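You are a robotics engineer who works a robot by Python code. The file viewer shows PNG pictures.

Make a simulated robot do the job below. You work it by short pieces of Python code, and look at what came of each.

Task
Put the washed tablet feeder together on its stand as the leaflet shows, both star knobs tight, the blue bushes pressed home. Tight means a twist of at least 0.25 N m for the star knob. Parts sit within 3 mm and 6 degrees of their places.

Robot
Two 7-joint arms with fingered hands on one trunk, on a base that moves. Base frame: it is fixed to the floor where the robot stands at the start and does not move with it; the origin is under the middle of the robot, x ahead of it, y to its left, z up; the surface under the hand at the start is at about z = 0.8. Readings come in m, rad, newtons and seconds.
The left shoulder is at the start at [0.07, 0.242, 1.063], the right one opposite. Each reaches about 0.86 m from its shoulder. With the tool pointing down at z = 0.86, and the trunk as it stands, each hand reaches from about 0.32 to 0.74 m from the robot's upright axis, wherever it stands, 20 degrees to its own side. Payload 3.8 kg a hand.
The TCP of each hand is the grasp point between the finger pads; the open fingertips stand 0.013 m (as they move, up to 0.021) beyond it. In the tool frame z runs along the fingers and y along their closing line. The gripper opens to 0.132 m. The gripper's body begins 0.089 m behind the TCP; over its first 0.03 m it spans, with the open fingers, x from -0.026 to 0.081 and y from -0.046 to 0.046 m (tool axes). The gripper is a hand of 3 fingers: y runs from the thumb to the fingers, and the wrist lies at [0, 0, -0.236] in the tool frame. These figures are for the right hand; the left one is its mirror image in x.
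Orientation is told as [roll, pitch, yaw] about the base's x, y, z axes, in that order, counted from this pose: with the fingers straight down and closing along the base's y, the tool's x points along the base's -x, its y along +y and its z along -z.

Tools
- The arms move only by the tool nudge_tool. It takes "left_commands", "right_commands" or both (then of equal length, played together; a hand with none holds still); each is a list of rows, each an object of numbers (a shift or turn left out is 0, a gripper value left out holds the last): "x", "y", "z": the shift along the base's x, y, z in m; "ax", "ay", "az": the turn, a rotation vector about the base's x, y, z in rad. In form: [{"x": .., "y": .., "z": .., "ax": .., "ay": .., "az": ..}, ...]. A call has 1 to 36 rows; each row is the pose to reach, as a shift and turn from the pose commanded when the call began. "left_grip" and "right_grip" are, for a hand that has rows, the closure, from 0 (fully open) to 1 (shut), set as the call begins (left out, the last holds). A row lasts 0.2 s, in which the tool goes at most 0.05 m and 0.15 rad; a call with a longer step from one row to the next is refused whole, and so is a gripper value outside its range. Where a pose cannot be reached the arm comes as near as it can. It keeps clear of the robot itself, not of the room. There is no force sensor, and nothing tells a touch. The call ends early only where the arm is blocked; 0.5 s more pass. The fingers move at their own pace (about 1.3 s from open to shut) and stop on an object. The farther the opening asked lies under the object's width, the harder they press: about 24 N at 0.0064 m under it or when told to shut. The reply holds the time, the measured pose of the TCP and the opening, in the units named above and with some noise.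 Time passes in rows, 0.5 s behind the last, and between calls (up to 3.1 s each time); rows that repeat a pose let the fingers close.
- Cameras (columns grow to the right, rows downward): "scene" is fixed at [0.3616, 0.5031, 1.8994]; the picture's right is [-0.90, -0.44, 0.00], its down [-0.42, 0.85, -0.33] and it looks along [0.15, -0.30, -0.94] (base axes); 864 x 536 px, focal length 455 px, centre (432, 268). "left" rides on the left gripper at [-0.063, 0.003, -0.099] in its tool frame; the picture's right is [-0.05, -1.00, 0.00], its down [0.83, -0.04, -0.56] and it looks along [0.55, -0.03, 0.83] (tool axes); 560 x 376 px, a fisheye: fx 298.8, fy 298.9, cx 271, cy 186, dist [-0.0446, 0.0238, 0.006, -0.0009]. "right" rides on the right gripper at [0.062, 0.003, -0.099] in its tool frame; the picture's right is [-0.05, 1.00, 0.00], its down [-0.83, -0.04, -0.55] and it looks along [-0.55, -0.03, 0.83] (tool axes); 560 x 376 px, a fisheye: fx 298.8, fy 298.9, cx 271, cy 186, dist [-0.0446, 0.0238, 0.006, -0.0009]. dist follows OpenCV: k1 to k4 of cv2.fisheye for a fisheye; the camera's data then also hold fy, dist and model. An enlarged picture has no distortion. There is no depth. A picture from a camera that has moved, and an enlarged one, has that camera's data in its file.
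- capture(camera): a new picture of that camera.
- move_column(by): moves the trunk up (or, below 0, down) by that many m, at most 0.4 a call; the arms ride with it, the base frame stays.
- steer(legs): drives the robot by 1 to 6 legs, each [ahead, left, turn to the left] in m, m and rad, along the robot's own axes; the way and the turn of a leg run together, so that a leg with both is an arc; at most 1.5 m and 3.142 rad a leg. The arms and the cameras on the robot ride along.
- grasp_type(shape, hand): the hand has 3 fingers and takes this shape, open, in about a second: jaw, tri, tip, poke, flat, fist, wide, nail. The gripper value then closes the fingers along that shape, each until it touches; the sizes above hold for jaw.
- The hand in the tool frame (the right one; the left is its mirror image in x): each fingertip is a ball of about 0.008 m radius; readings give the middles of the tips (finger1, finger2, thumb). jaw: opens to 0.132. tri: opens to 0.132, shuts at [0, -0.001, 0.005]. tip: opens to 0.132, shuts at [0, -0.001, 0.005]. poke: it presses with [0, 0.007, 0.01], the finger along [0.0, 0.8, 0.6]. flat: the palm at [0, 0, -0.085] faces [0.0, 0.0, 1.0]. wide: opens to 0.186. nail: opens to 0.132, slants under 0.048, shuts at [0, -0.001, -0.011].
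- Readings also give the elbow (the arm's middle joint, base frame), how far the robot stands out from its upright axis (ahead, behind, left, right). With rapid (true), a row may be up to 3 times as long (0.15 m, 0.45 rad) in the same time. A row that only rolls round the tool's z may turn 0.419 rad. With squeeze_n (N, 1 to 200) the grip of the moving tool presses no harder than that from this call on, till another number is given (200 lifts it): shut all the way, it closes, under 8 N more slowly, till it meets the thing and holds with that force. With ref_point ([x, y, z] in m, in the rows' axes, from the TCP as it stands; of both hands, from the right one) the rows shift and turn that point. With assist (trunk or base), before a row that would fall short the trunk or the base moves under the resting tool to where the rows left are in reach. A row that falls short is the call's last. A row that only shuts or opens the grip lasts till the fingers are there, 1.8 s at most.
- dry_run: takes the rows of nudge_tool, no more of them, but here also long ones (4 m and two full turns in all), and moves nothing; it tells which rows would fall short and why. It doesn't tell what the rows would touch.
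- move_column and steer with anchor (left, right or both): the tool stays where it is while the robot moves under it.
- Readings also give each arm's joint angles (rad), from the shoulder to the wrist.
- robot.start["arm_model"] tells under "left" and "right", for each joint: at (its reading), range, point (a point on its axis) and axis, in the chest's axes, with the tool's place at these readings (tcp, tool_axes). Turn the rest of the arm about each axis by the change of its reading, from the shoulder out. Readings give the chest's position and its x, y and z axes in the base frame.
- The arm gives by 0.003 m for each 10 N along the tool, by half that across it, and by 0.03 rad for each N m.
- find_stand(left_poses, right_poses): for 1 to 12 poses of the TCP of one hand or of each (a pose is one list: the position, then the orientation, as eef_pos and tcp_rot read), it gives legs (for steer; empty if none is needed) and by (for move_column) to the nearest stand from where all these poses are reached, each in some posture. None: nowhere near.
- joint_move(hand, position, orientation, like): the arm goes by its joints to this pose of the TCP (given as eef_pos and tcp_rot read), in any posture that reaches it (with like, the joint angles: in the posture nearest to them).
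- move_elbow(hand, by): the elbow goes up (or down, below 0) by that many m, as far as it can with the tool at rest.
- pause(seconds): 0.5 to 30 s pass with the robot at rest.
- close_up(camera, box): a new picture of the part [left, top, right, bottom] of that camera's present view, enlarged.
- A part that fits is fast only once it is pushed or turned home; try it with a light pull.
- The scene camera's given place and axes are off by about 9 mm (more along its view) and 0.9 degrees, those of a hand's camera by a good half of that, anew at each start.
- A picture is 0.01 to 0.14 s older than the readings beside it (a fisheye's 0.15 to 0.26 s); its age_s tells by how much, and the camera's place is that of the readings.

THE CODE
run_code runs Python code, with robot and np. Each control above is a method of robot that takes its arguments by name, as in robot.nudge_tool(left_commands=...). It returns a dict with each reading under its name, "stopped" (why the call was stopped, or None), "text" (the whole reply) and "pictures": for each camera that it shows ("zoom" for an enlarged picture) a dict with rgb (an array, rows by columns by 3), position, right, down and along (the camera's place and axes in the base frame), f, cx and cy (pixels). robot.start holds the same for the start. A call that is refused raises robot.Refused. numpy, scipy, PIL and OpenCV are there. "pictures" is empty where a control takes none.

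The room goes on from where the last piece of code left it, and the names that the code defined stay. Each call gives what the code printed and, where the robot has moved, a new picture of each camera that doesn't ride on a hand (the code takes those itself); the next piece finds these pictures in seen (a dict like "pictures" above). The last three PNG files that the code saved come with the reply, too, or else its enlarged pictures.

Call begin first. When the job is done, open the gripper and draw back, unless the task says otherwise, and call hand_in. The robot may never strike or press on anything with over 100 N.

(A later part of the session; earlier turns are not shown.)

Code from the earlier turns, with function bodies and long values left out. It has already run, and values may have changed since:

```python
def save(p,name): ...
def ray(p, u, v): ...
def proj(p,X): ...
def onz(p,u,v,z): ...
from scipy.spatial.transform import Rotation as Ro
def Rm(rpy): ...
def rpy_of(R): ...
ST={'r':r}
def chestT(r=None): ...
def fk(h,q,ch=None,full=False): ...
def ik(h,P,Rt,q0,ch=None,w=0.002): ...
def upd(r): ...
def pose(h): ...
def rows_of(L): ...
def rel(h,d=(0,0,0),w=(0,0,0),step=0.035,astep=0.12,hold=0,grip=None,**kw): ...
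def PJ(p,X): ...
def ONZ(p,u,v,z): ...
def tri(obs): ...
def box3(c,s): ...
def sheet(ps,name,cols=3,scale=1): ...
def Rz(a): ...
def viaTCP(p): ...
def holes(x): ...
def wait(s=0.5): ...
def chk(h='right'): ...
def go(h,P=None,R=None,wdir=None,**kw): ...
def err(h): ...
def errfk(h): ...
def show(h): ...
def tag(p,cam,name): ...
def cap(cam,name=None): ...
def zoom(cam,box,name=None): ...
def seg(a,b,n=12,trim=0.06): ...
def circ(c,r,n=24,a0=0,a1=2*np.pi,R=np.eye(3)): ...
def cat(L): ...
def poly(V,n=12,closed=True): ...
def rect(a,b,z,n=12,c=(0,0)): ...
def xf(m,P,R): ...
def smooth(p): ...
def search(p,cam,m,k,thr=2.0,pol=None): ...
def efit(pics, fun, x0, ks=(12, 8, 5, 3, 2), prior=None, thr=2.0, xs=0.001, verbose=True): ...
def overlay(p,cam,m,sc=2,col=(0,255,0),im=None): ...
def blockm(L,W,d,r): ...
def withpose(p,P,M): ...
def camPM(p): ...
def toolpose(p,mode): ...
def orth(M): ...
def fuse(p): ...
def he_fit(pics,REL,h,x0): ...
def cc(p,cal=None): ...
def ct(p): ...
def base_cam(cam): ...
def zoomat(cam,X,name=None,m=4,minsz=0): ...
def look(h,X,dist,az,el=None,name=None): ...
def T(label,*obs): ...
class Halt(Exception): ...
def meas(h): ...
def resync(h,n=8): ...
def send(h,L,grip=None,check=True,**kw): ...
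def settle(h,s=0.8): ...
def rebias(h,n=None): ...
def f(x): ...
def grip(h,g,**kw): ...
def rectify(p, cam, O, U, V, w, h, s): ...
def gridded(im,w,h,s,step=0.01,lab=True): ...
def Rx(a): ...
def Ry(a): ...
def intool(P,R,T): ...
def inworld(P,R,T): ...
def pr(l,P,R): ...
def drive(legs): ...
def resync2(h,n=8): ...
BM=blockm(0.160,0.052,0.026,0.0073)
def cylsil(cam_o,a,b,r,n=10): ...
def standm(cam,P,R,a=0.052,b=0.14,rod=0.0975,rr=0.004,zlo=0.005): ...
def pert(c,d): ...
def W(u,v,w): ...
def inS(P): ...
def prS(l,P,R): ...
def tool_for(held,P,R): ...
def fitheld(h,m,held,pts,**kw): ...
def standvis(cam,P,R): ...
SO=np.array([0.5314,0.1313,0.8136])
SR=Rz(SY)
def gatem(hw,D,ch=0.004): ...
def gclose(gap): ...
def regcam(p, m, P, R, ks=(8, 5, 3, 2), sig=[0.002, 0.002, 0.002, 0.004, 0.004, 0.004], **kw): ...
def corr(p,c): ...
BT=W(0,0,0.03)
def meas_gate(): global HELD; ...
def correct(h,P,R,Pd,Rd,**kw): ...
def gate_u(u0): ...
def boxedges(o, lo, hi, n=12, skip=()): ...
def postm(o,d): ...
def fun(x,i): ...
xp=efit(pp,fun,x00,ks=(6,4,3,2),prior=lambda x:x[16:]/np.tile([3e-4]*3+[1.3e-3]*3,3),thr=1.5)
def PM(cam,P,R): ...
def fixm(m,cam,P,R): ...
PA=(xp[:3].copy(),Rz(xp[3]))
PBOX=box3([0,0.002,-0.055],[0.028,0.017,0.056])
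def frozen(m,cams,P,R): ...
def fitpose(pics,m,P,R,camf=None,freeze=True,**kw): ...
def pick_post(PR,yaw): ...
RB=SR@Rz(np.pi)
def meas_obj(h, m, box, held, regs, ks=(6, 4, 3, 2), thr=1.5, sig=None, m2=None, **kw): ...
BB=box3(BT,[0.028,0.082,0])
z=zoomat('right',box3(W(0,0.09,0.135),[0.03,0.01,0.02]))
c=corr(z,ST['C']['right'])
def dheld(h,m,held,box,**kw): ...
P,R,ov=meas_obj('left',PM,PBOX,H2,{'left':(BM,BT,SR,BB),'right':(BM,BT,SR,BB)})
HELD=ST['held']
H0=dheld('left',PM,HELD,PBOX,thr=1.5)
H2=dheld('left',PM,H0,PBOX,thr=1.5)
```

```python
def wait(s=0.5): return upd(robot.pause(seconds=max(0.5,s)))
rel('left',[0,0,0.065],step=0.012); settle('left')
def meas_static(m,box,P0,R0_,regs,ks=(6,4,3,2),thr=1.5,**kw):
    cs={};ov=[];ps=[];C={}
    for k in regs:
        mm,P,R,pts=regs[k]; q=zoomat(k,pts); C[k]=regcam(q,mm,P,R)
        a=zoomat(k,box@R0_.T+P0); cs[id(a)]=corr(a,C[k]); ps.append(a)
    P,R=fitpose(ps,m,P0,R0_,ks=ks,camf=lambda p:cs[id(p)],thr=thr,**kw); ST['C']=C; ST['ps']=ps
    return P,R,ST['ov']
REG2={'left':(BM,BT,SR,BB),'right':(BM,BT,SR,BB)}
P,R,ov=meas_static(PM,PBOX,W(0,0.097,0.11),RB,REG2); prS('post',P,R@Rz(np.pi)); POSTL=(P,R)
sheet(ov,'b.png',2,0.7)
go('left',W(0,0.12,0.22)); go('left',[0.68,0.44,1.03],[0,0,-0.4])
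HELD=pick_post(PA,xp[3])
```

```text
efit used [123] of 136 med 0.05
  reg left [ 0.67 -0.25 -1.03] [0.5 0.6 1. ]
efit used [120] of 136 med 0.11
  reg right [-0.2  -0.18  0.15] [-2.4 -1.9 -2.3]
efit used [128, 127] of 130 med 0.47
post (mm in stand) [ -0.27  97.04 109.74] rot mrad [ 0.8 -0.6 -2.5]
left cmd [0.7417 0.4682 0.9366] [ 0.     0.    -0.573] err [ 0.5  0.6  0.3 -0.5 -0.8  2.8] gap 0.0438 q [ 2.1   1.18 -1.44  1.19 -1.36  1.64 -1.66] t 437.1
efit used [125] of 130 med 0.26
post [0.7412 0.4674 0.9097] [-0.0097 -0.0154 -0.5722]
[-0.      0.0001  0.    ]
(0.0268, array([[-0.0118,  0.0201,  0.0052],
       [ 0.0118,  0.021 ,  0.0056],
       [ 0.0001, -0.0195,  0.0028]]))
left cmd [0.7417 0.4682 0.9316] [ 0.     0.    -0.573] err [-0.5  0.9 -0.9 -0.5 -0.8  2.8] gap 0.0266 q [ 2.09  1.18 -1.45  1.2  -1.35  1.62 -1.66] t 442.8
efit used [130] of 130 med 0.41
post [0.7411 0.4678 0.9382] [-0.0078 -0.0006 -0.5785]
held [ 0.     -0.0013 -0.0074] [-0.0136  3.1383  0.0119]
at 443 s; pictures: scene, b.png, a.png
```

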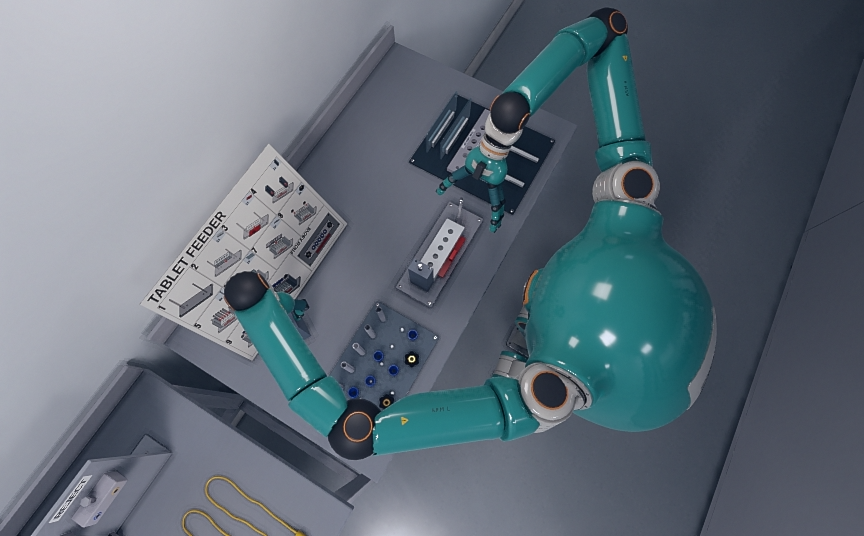

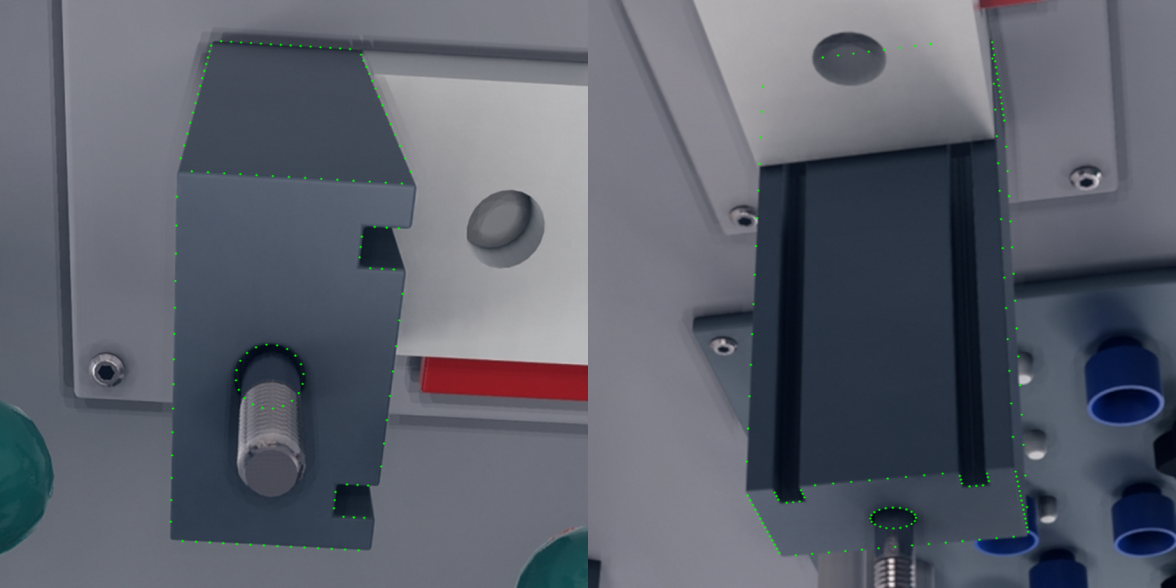

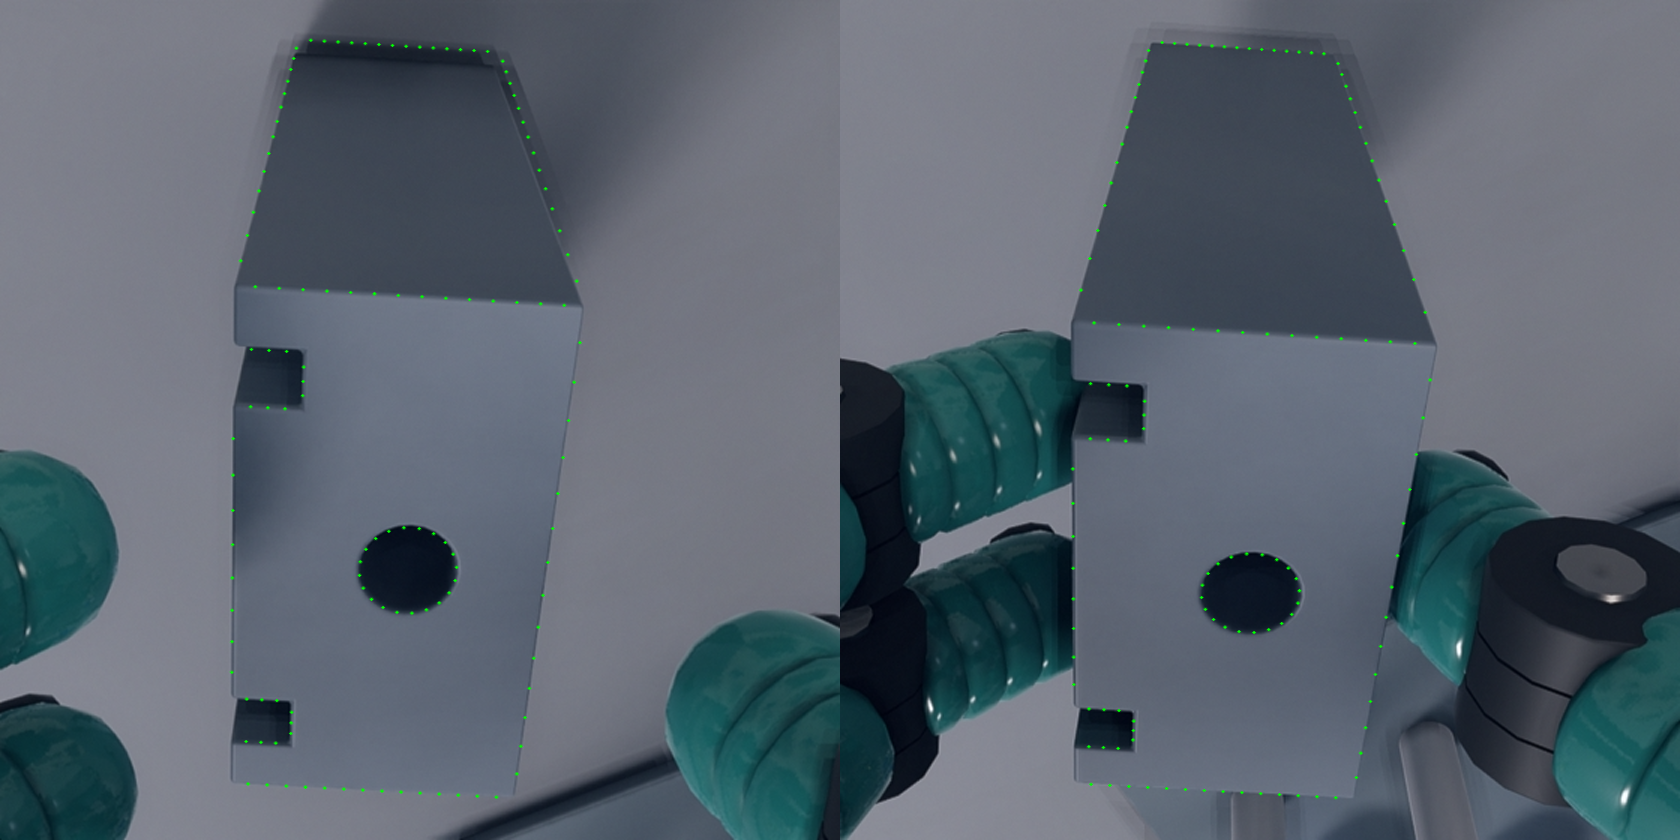

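```python
go('right',W(0.0,-0.15,0.22)); go('right',W(0.08,-0.21,0.18),SR@Rz(0.45)@Rx(0.35)@Rm([0,0,1.5708])); settle('right'); show('right')
go('left',[0.73,0.46,1.04],step=0.02); go('left',[0.62,0.3,1.08],step=0.025)
go('left',*tool_for(HELD,W(0,-0.097,0.268),SR),step=0.025); go('left',*tool_for(HELD,W(0,-0.097,0.258),SR),step=0.01); settle('left'); show('left')
P,R,ov=meas_obj('left',PM,PBOX,HELD,REG2,ks=(10,6,4,3,2)); HELD=ST['held']
prS('top',P,R); print('bottom',inS(P+R@[0,0,-0.11])*1000)
sheet(ov,'a.png',2,0.8)
```

```text
right cmd [ 0.5996 -0.0828  0.9936] [-0.    -0.35   1.965] err [-0.7  0.1 -0.6  1.5  1.6 -1.8] gap 0.132 q [ 2.08  1.5  -1.28  1.71  2.18 -1.61 -2.79] t 446.1
left cmd [0.5261 0.0358 1.0642] [ 0.008  0.003 -0.047] err [-1.1 -0.7  0.7  2.3 -1.3 -1. ] gap 0.0264 q [ 2.62  0.45 -1.42  1.33 -1.    1.66 -0.15] t 454.1
efit used [127] of 136 med 0.06
  reg left [-0.47 -0.51 -0.43] [-0.9  0.3  0.5]
efit used [133] of 136 med 0.1
  reg right [-0.31 -0.53  0.21] [-0.8 -3.2 -1.3]
efit used [115, 70] of 130 med 0.47
top (mm in stand) [  0.49 -96.5  259.15] rot mrad [ 0.1 -2.   2.8]
bottom [  0.7112 -96.4959 149.1521]
at 454 s; pictures: scene, a.png
```

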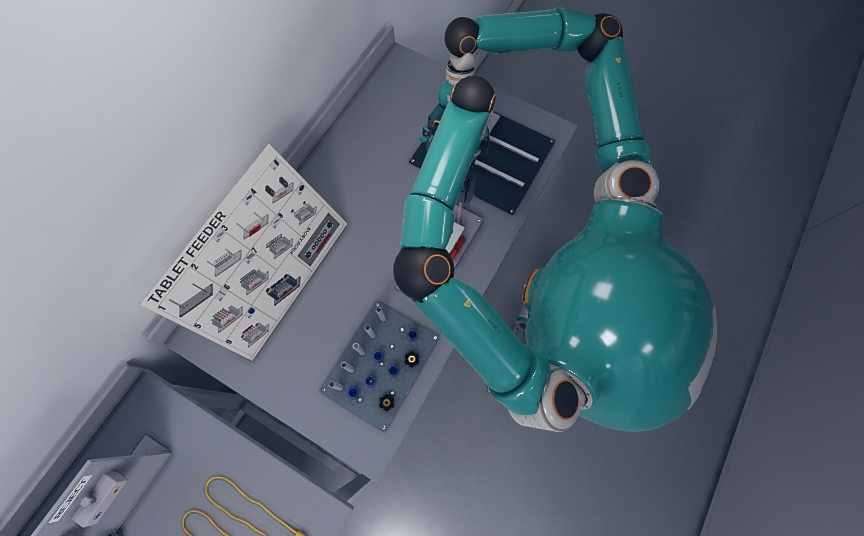

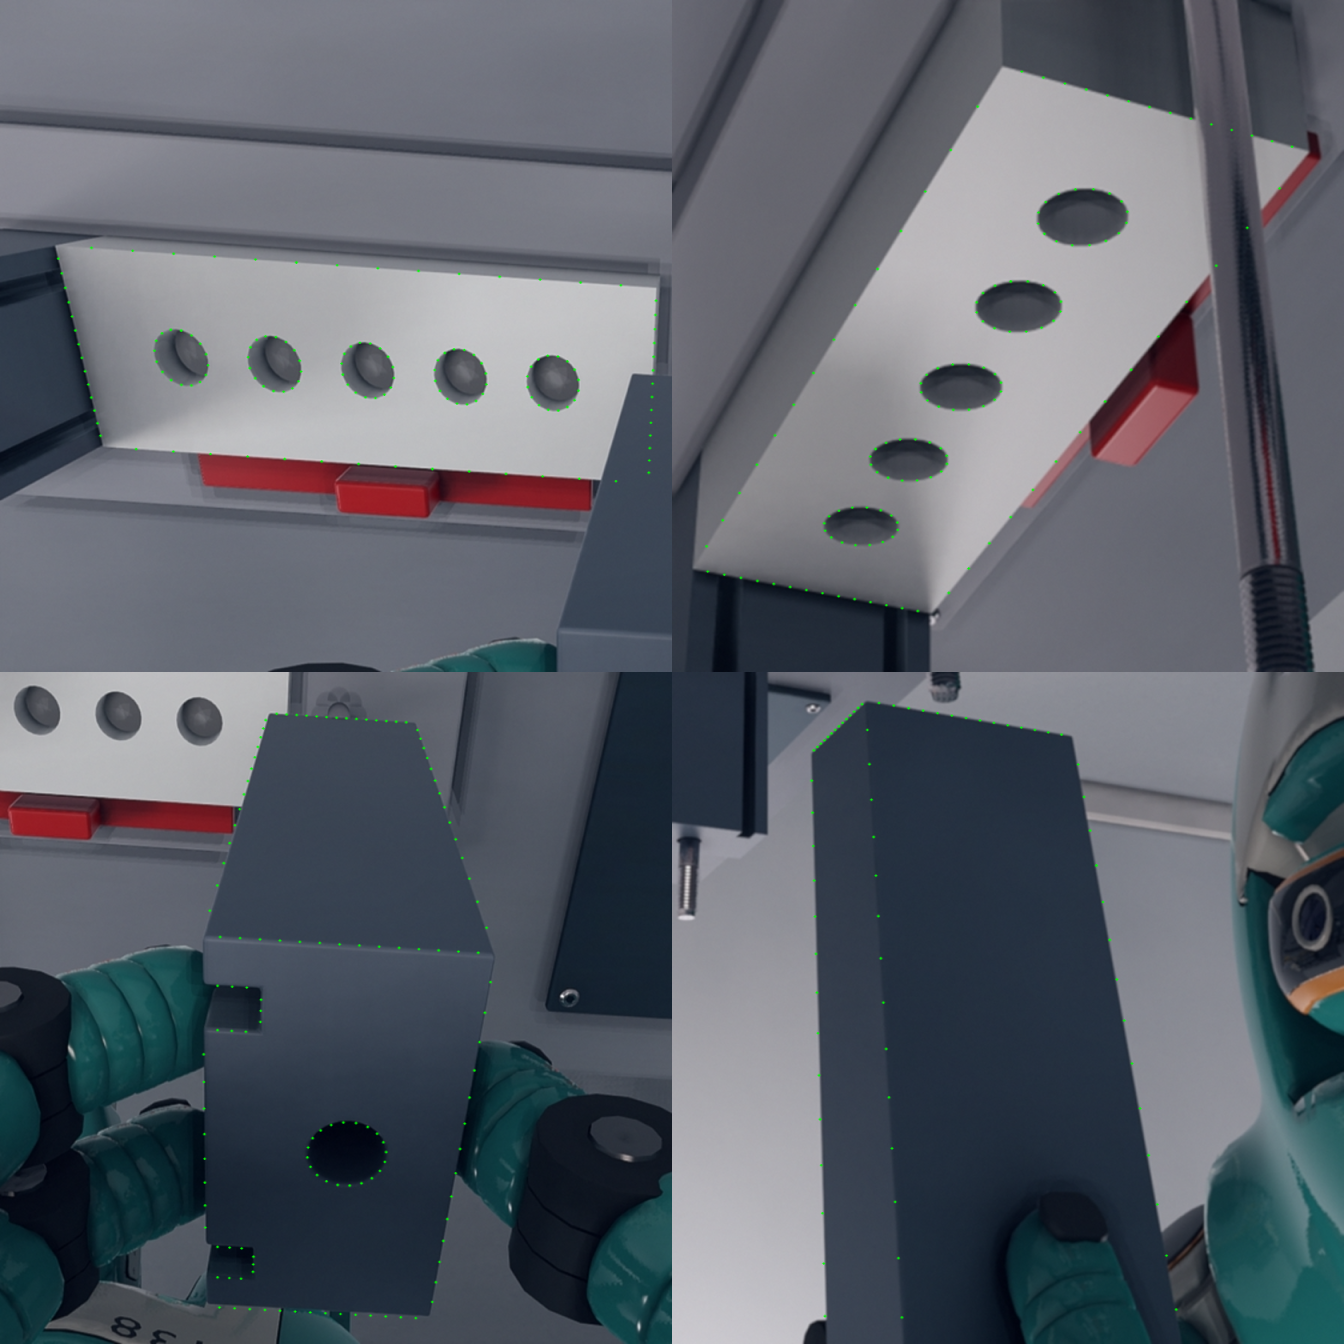

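```python
Pb=P+R@[0,0,-0.11]
rel('left',W(-0.0003,-0.097,0.141)-Pb,step=0.004); wait(0.8)
P,R,ov=meas_obj('left',PM,PBOX,HELD,REG2); HELD=ST['held']; Pb=P+R@[0,0,-0.11]; prS('top',P,R); print('bottom',inS(Pb)*1000)
d=W(-0.0003,-0.097,0.141)-Pb; d[2]=0; assert np.linalg.norm(d)<0.001
if np.linalg.norm(d)>0.0003: rel('left',d)
rel('left',[0,0,-0.012],step=0.002); wait(0.6)
H2=dheld('left',PM,HELD,PBOX,thr=1.5)
assert errfk('left')[2]<2.5 and np.linalg.norm(H2[0]-HELD[0])<0.001
rel('left',[0,0,-0.094],step=0.006); wait(0.6)
H2=dheld('left',PM,HELD,PBOX,thr=1.5)
P,R,ov=meas_obj('left',PM,PBOX,H2,REG2); HELD=ST['held']
prS('top',P,R); print('bottom',inS(P+R@[0,0,-0.11])*1000, 'corners',inS(P+R@[0.026,0.0164,-0.11])*1000,inS(P+R@[-0.026,0.0164,-0.11])*1000)
sheet(ov,'a.png',2,0.8)
```

```text
efit used [127] of 136 med 0.06
  reg left [-0.21 -0.37  0.  ] [-0.5  0.5  1.2]
efit used [133] of 136 med 0.11
  reg right [-0.26 -0.52  0.25] [-0.8 -3.2 -1.4]
efit used [128, 117] of 130 med 0.57
top (mm in stand) [ -0.48 -97.78 250.47] rot mrad [15.9 -5.1 -0.8]
bottom [  0.0824 -96.0358 140.488 ]
Traceback (most recent call last):
  File "code63", line 5, in <module>
    d=W(-0.0003,-0.097,0.141)-Pb; d[2]=0; assert np.linalg.norm(d)<0.001
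                                                 ^^^^^^^^^^^^^^^^^^^^^^^
AssertionError
at 456 s; pictures: scene, 808_zoom.png, 809_zoom.png, 810_zoom.png
```

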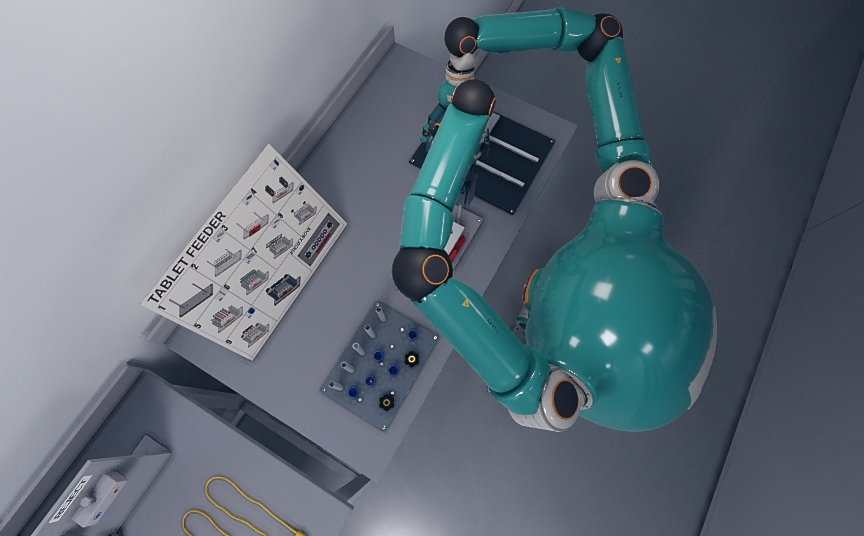

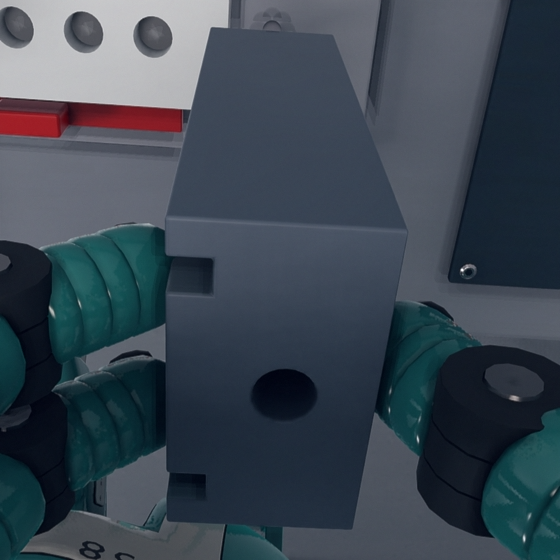

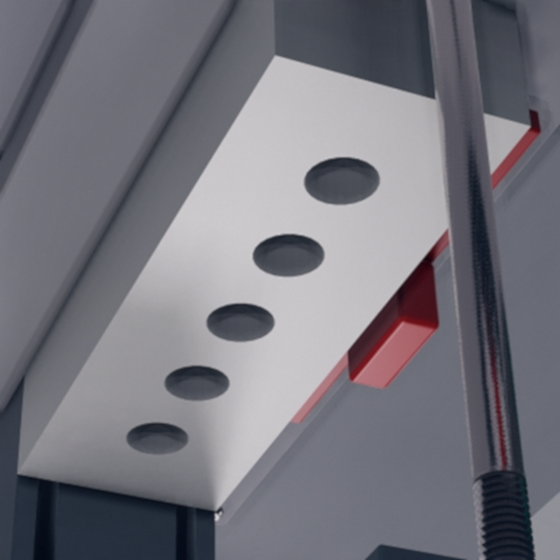

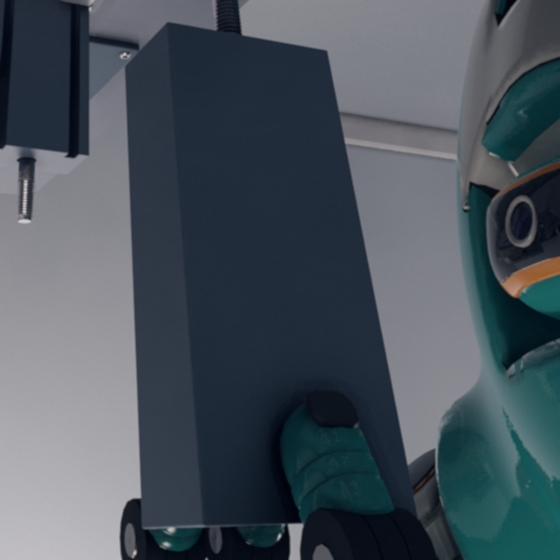

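```python
pr('held (2 cams)',*HELD)
H2,p=fitheld('left',PM,HELD,PBOX,thr=1.5); pr('held (left only)',*H2); show('left'); print(errfk('left'))
c=ST['C']['left']; Pw,Rw=inworld(*H2,fuse(p)); Pw=c[0]@Pw+c[1]; Rw=c[0]@Rw; prS('left only',Pw,Rw); print(inS(Pw+Rw@[0,0,-0.11])*1000)
print(ST['r']['left_fingertips'])
sheet(ov[2:],'a.png',2)
```

```text
held (2 cams) [-0.0004 -0.0019 -0.0077] [-0.0134  3.134  -0.0088]
efit used [129] of 130 med 0.3
held (left only) [-0.0002 -0.0019 -0.0073] [-0.0083  3.1329 -0.0056]
left cmd [0.525  0.0353 1.056 ] [ 0.008  0.003 -0.047] err [ 0.8  0.1  0.9  2.3 -1.3 -1. ] gap 0.0264 q [ 2.61  0.45 -1.42  1.35 -1.    1.64 -0.14] t 455.8
[-0.2057 -0.5753  1.2181  0.7952 -1.3446  1.4491]
left only (mm in stand) [ -0.7  -97.81 250.09] rot mrad [13.8 -6.2  2.4]
[ -0.0223 -96.2898 140.0981]
[[-0.0126, 0.0201, 0.0044], [0.0124, 0.0194, 0.0052], [0.0003, -0.0194, 0.0046]]
at 456 s; pictures: a.png
```

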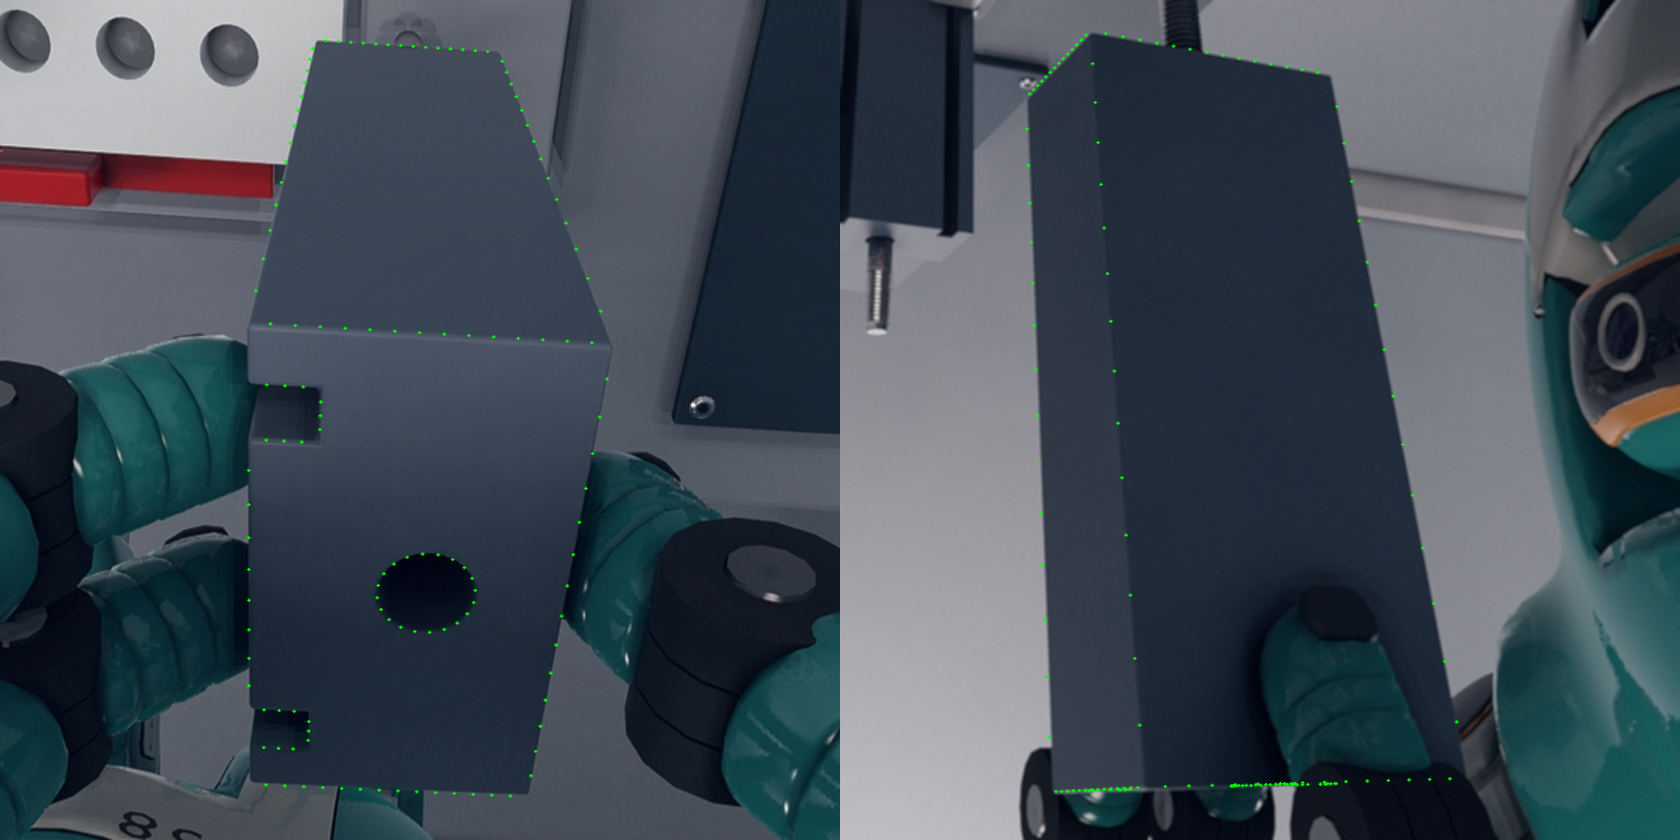

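```python
for it in range(3):
    correct('left',P,R,W(-0.0003,-0.097,0.251),SR,step=0.004); wait(0.8)
    P,R,ov=meas_obj('left',PM,PBOX,HELD,REG2,ks=(10,8,6,4,3,2)); HELD=ST['held']; Pb=P+R@[0,0,-0.11]; prS('top',P,R); print('bottom',inS(Pb)*1000)
    d=W(-0.0003,-0.097,0.141)-Pb; d[2]=0
    if np.linalg.norm(d)<0.0006: break
assert np.linalg.norm(d)<0.0008
rel('left',[0,0,-0.012],step=0.002); wait(0.6)
H2=dheld('left',PM,HELD,PBOX,thr=1.5)
assert errfk('left')[2]<2.5 and np.linalg.norm(H2[0]-HELD[0])<0.001
rel('left',[0,0,-0.094],step=0.006); wait(0.6)
H2=dheld('left',PM,HELD,PBOX,thr=1.5)
P,R,ov=meas_obj('left',PM,PBOX,H2,REG2); HELD=ST['held']
prS('top',P,R); print('bottom',inS(P+R@[0,0,-0.11])*1000, 'corners',inS(P+R@[0.026,0.0164,-0.11])*1000,inS(P+R@[-0.026,0.0164,-0.11])*1000)
sheet(ov,'a.png',2,0.8)
```

```text
efit used [127] of 136 med 0.07
  reg left [-0.65 -0.44 -0.48] [-1.4  0.4  0.1]
efit used [133] of 136 med 0.1
  reg right [-0.28 -0.52  0.23] [-0.8 -3.3 -1.4]
efit used [126, 119] of 130 med 0.5
top (mm in stand) [ -0.83 -97.04 251.07] rot mrad [ 4.4 -1.9 -1.3]
bottom [ -0.6288 -96.5581 141.072 ]
efit used [130] of 130 med 0.33
   shift in hand [ 0.29 -0.05  0.56] [ 2.  -1.3 -3.2] err [ 0.7  0.2 -0.2  4.1 -2.6 -1.8] [ 0.3 -0.6  1.3]
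efit used [130] of 130 med 0.4
   shift in hand [ 0.29 -0.13  0.62] [ 1.1 -2.1 -2.9] err [-0.2  1.  -0.1  4.1 -2.6 -1.8] [0.4 0.3 1.8]
efit used [124] of 136 med 0.06
  reg left [-0.21 -0.32 -0.43] [-0.3  0.7  0.2]
efit used [89] of 136 med 0.08
  reg right [-0.03 -0.12  0.17] [ 0.1 -2.8 -2.2]
efit used [128, 132] of 130 med 0.43
top (mm in stand) [ -0.48 -96.74 145.33] rot mrad [ 4.  -3.4  2.1]
bottom [ -0.1042 -96.2962  35.3288] corners [ 25.861  -79.8419  35.4844] [-26.1386 -79.9508  35.305 ]
at 463 s; pictures: scene, a.png
```

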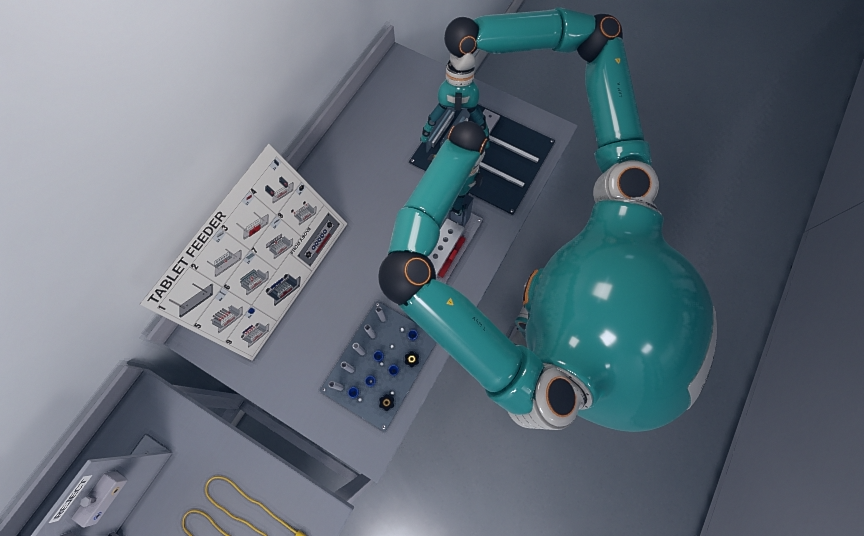

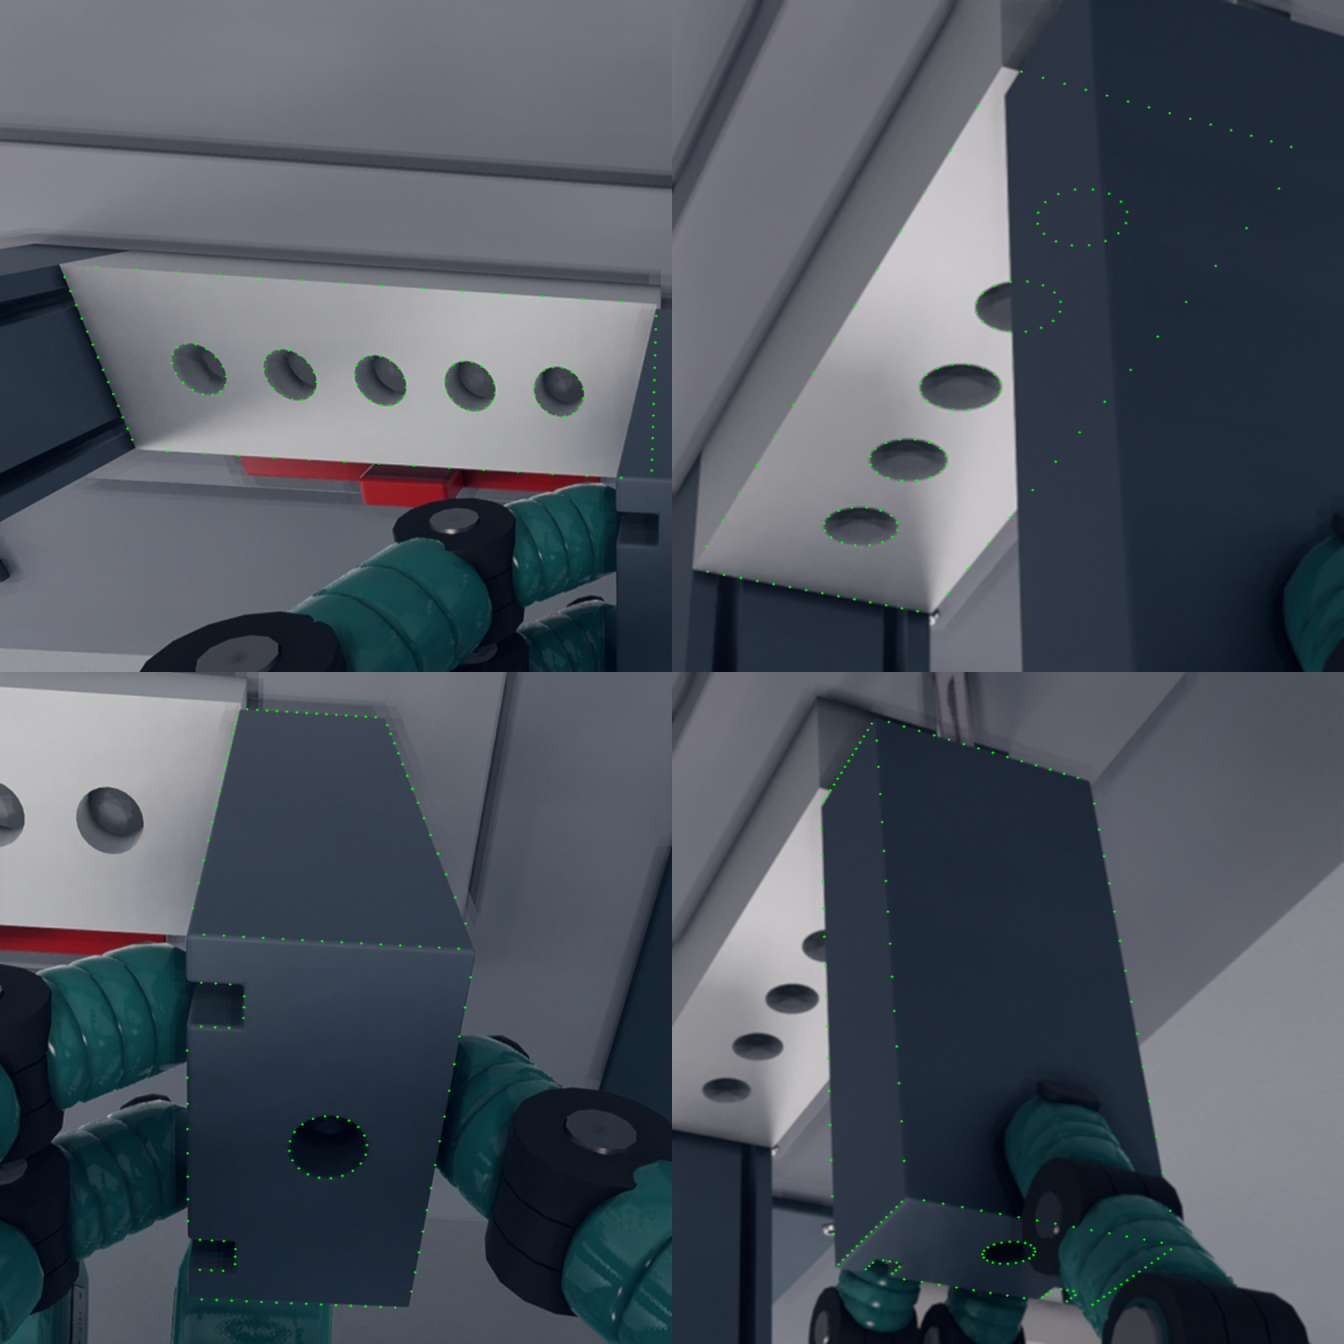

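```python
rel('left',SR@[0,-0.0008,0]); rel('left',[0,0,-0.003]); wait(0.6)
P,R,ov=meas_obj('left',PM,PBOX,HELD,REG2); HELD=ST['held']
cs_=np.array([inS(P+R@[0.026,0.0164,-0.11])*1000,inS(P+R@[-0.026,0.0164,-0.11])*1000]); print(cs_)
assert cs_[:,1].max()<-80.1
H0=dheld('left',PM,HELD,PBOX,thr=1.5)
rel('left',[0,0,-0.007],step=0.002); wait(0.6); H2=dheld('left',PM,H0,PBOX,thr=1.5)
assert errfk('left')[2]<3 and np.linalg.norm(H2[0]-H0[0])<0.0006
rel('left',[0,0,-0.0245],step=0.004); wait(0.5); H2=dheld('left',PM,H0,PBOX,thr=1.5)
rel('left',[0,0,-0.0015],step=0.002); wait(0.5)
print(grip('left',gclose(0.045))); wait()
rel('left',[0,0,0.065],step=0.012); settle('left')
P,R,ov=meas_static(PM,PBOX,W(0,-0.097,0.11),SR,REG2); prS('post',P,R); POSTR=(P,R)
sheet(ov,'a.png',2,0.8)
```

```text
efit used [123] of 136 med 0.05
  reg left [-0.53 -0.62 -0.09] [0.2 0.9 1. ]
efit used [88] of 136 med 0.09
  reg right [-0.04 -0.09  0.14] [ 0.  -2.9 -2.1]
efit used [126, 125] of 130 med 0.44
[[ 25.7255 -80.0656  32.2102]
 [-26.2742 -80.1442  32.0475]]
Traceback (most recent call last):
  File "code66", line 5, in <module>
    assert cs_[:,1].max()<-80.1
           ^^^^^^^^^^^^^^^^^^^^
AssertionError
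at 465 s; pictures: scene, 839_zoom.png, 840_zoom.png, 841_zoom.png
```

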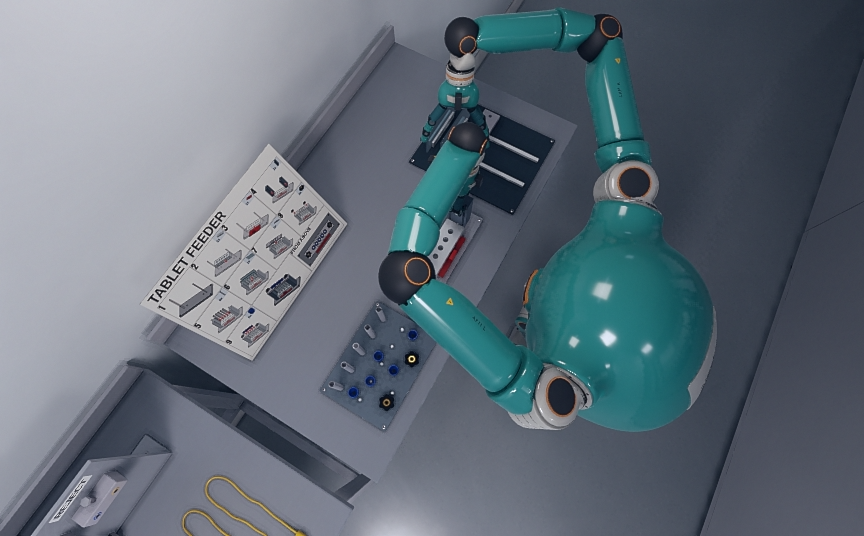

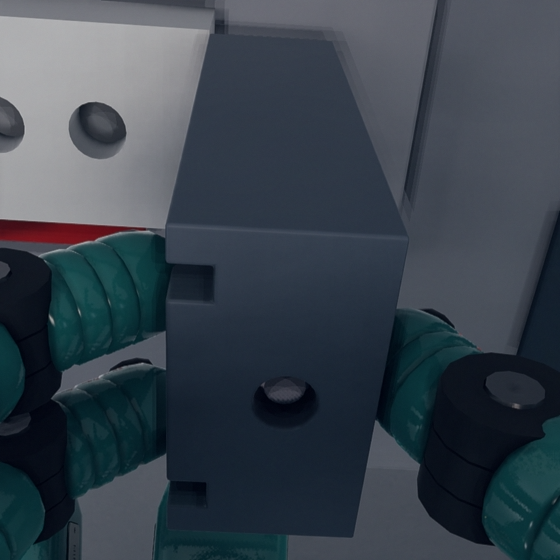

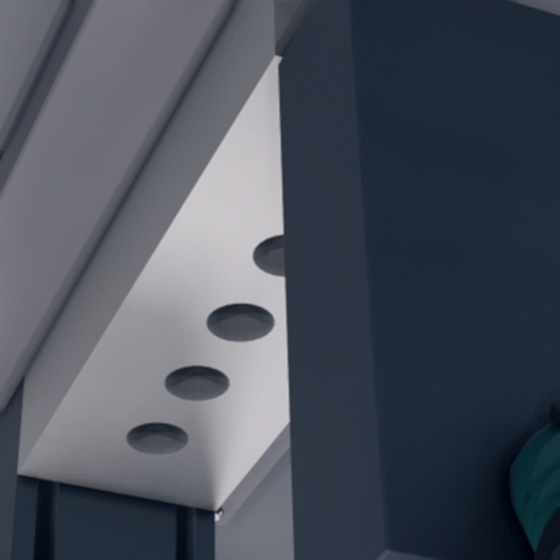

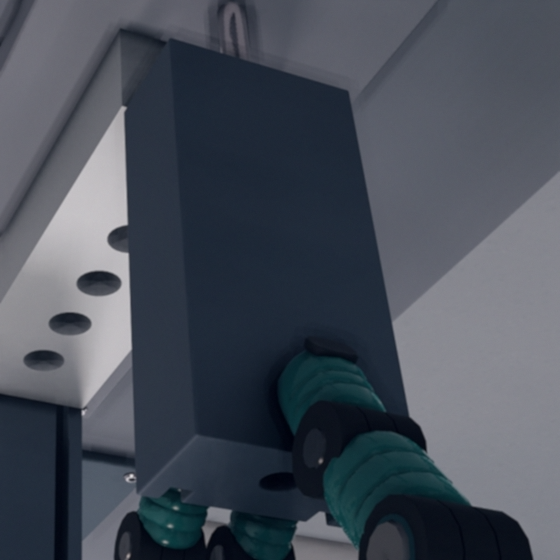

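```python
rel('left',SR@[0,0.0002,0],SR@[-0.008,0,0]); wait(0.6)
P,R,ov=meas_obj('left',PM,PBOX,HELD,REG2); HELD=ST['held']; prS('top',P,R)
cs_=np.array([inS(P+R@[0.026,0.0164,-0.11])*1000,inS(P+R@[-0.026,0.0164,-0.11])*1000]); print(cs_)
assert cs_[:,1].max()<-80.05
H0=dheld('left',PM,HELD,PBOX,thr=1.5)
rel('left',[0,0,-0.007],step=0.002); wait(0.6); H2=dheld('left',PM,H0,PBOX,thr=1.5)
assert errfk('left')[2]<3 and np.linalg.norm(H2[0]-H0[0])<0.0006
rel('left',[0,0,-0.0245],step=0.004); wait(0.5); H2=dheld('left',PM,H0,PBOX,thr=1.5)
rel('left',[0,0,-0.0015],step=0.002); wait(0.5)
print(grip('left',gclose(0.045))); wait()
rel('left',[0,0,0.065],step=0.012); settle('left')
P,R,ov=meas_static(PM,PBOX,W(0,-0.097,0.11),SR,REG2); prS('post',P,R); POSTR=(P,R)
sheet(ov,'a.png',2,0.8)
```

```text
efit used [124] of 136 med 0.06
  reg left [-0.27 -0.38 -0.19] [0.4 0.5 0.7]
efit used [88] of 136 med 0.09
  reg right [-0.05 -0.11  0.13] [ 0.1 -2.8 -2.1]
efit used [127, 128] of 130 med 0.43
top (mm in stand) [ -0.55 -97.1  142.43] rot mrad [-4.1 -0.   2.1]
[[ 25.4206 -81.0952  32.3656]
 [-26.5793 -81.2055  32.3633]]
efit used [130] of 130 med 0.39
   shift in hand [ 0.26 -0.07  0.63] [ 0.4 -1.1 -0. ] err [-0.8 -0.1  1.1  2.3  1.4 -2.7] [ 0.4 -0.1  2. ]
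efit used [115] of 130 med 0.41
   shift in hand [-0.59  0.05 -0.92] [  5.7 -15.7   1.6] err [ 0.3  1.   1.2  2.3  1.4 -2.7] [0.5 0.3 1. ]
Traceback (most recent call last):
  File "code67", line 8, in <module>
    assert errfk('left')[2]<3 and np.linalg.norm(H2[0]-H0[0])<0.0006
           ^^^^^^^^^^^^^^^^^^^^^^^^^^^^^^^^^^^^^^^^^^^^^^^^^^^^^^^^^
AssertionError
at 467 s; pictures: scene, 849_zoom.png, 850_zoom.png, 854_zoom.png
```

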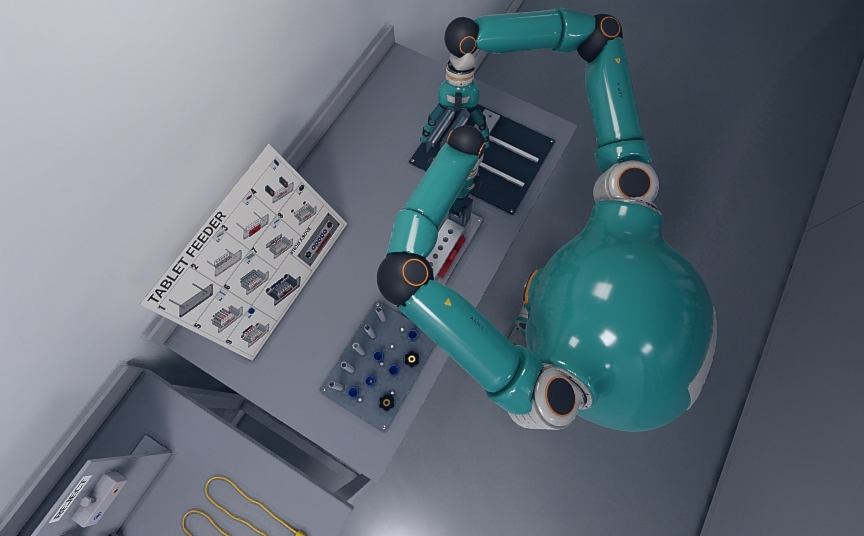

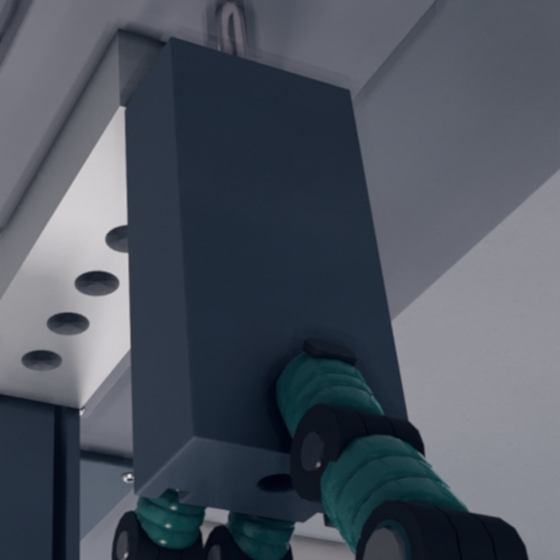

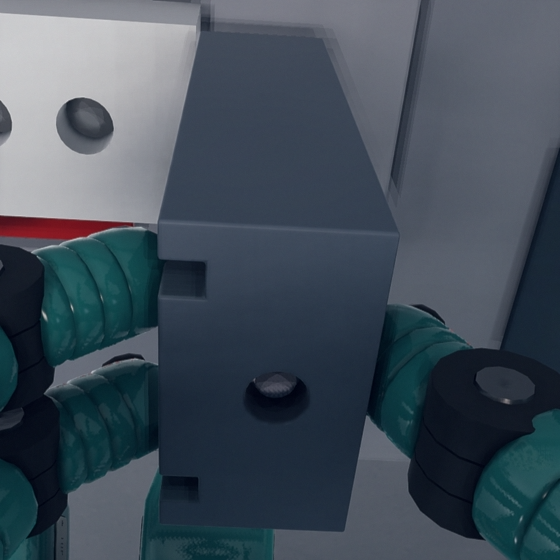

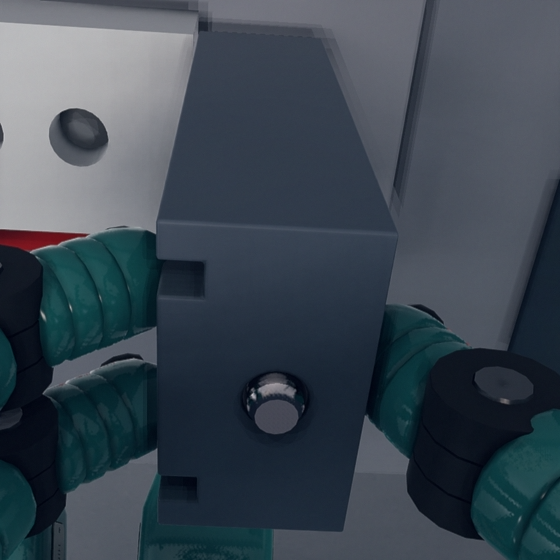

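```python
rel('left',[0,0,-0.0245],step=0.004); wait(0.5); print(err('left'),errfk('left'))
rel('left',[0,0,-0.0015],step=0.002); wait(0.5); print(err('left'),errfk('left'))
print(grip('left',gclose(0.045))); wait()
rel('left',[0,0,0.065],step=0.012); settle('left')
P,R,ov=meas_static(PM,PBOX,W(0,-0.097,0.11),SR,REG2); prS('post',P,R); POSTR=(P,R)
sheet(ov,'b.png',2,0.7)
go('left',W(0,-0.05,0.22)); go('left',[0.55,0.33,1.03],[0,0,1.0],grip=0)
ps=[]
for i,(P_,o) in enumerate([([0.56,0.42,1.0],[0,0,3.1]),([0.62,0.46,1.01],[0,0,1.5]),([0.56,0.42,0.98],[0,0,0.0])]):
    go('left',P_,o); settle('left')
    ps.append(zoomat('left',box3([0.61,0.42,0.85],[0.02,0.12,0.05]),'tu%d'%i)); ps.append(zoomat('left',box3([0.51,0.42,0.82],[0.06,0.12,0.0]),'bu%d'%i))
sheet(ps[::2]+ps[1::2],'a.png')
```

```text
[ 0.8239  1.2372 -0.835   2.2554  1.3904 -2.7008] [ 0.4111 -0.0683  0.6779  1.9223 -0.9677 -0.7277]
[ 0.8239  1.1372  0.365   2.2554  1.3904 -2.7008] [ 0.3473 -0.0683  2.2202  1.9224 -1.1025 -0.7276]
(0.0457, array([[-0.012 ,  0.0297,  0.0043],
       [ 0.0117,  0.0302,  0.0048],
       [ 0.0005, -0.0308,  0.0041]]))
efit used [126] of 136 med 0.06
  reg left [-0.63 -0.58 -0.25] [ 0.3  0.6 -0.2]
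efit used [88] of 136 med 0.1
  reg right [-0.39 -0.34 -0.27] [-0.6 -1.9 -1.7]
efit used [107, 149] of 130 med 0.55
post (mm in stand) [ -0.5  -97.68 109.93] rot mrad [-0.5 -1.5  4.3]
at 491 s; pictures: scene, b.png, a.png
```

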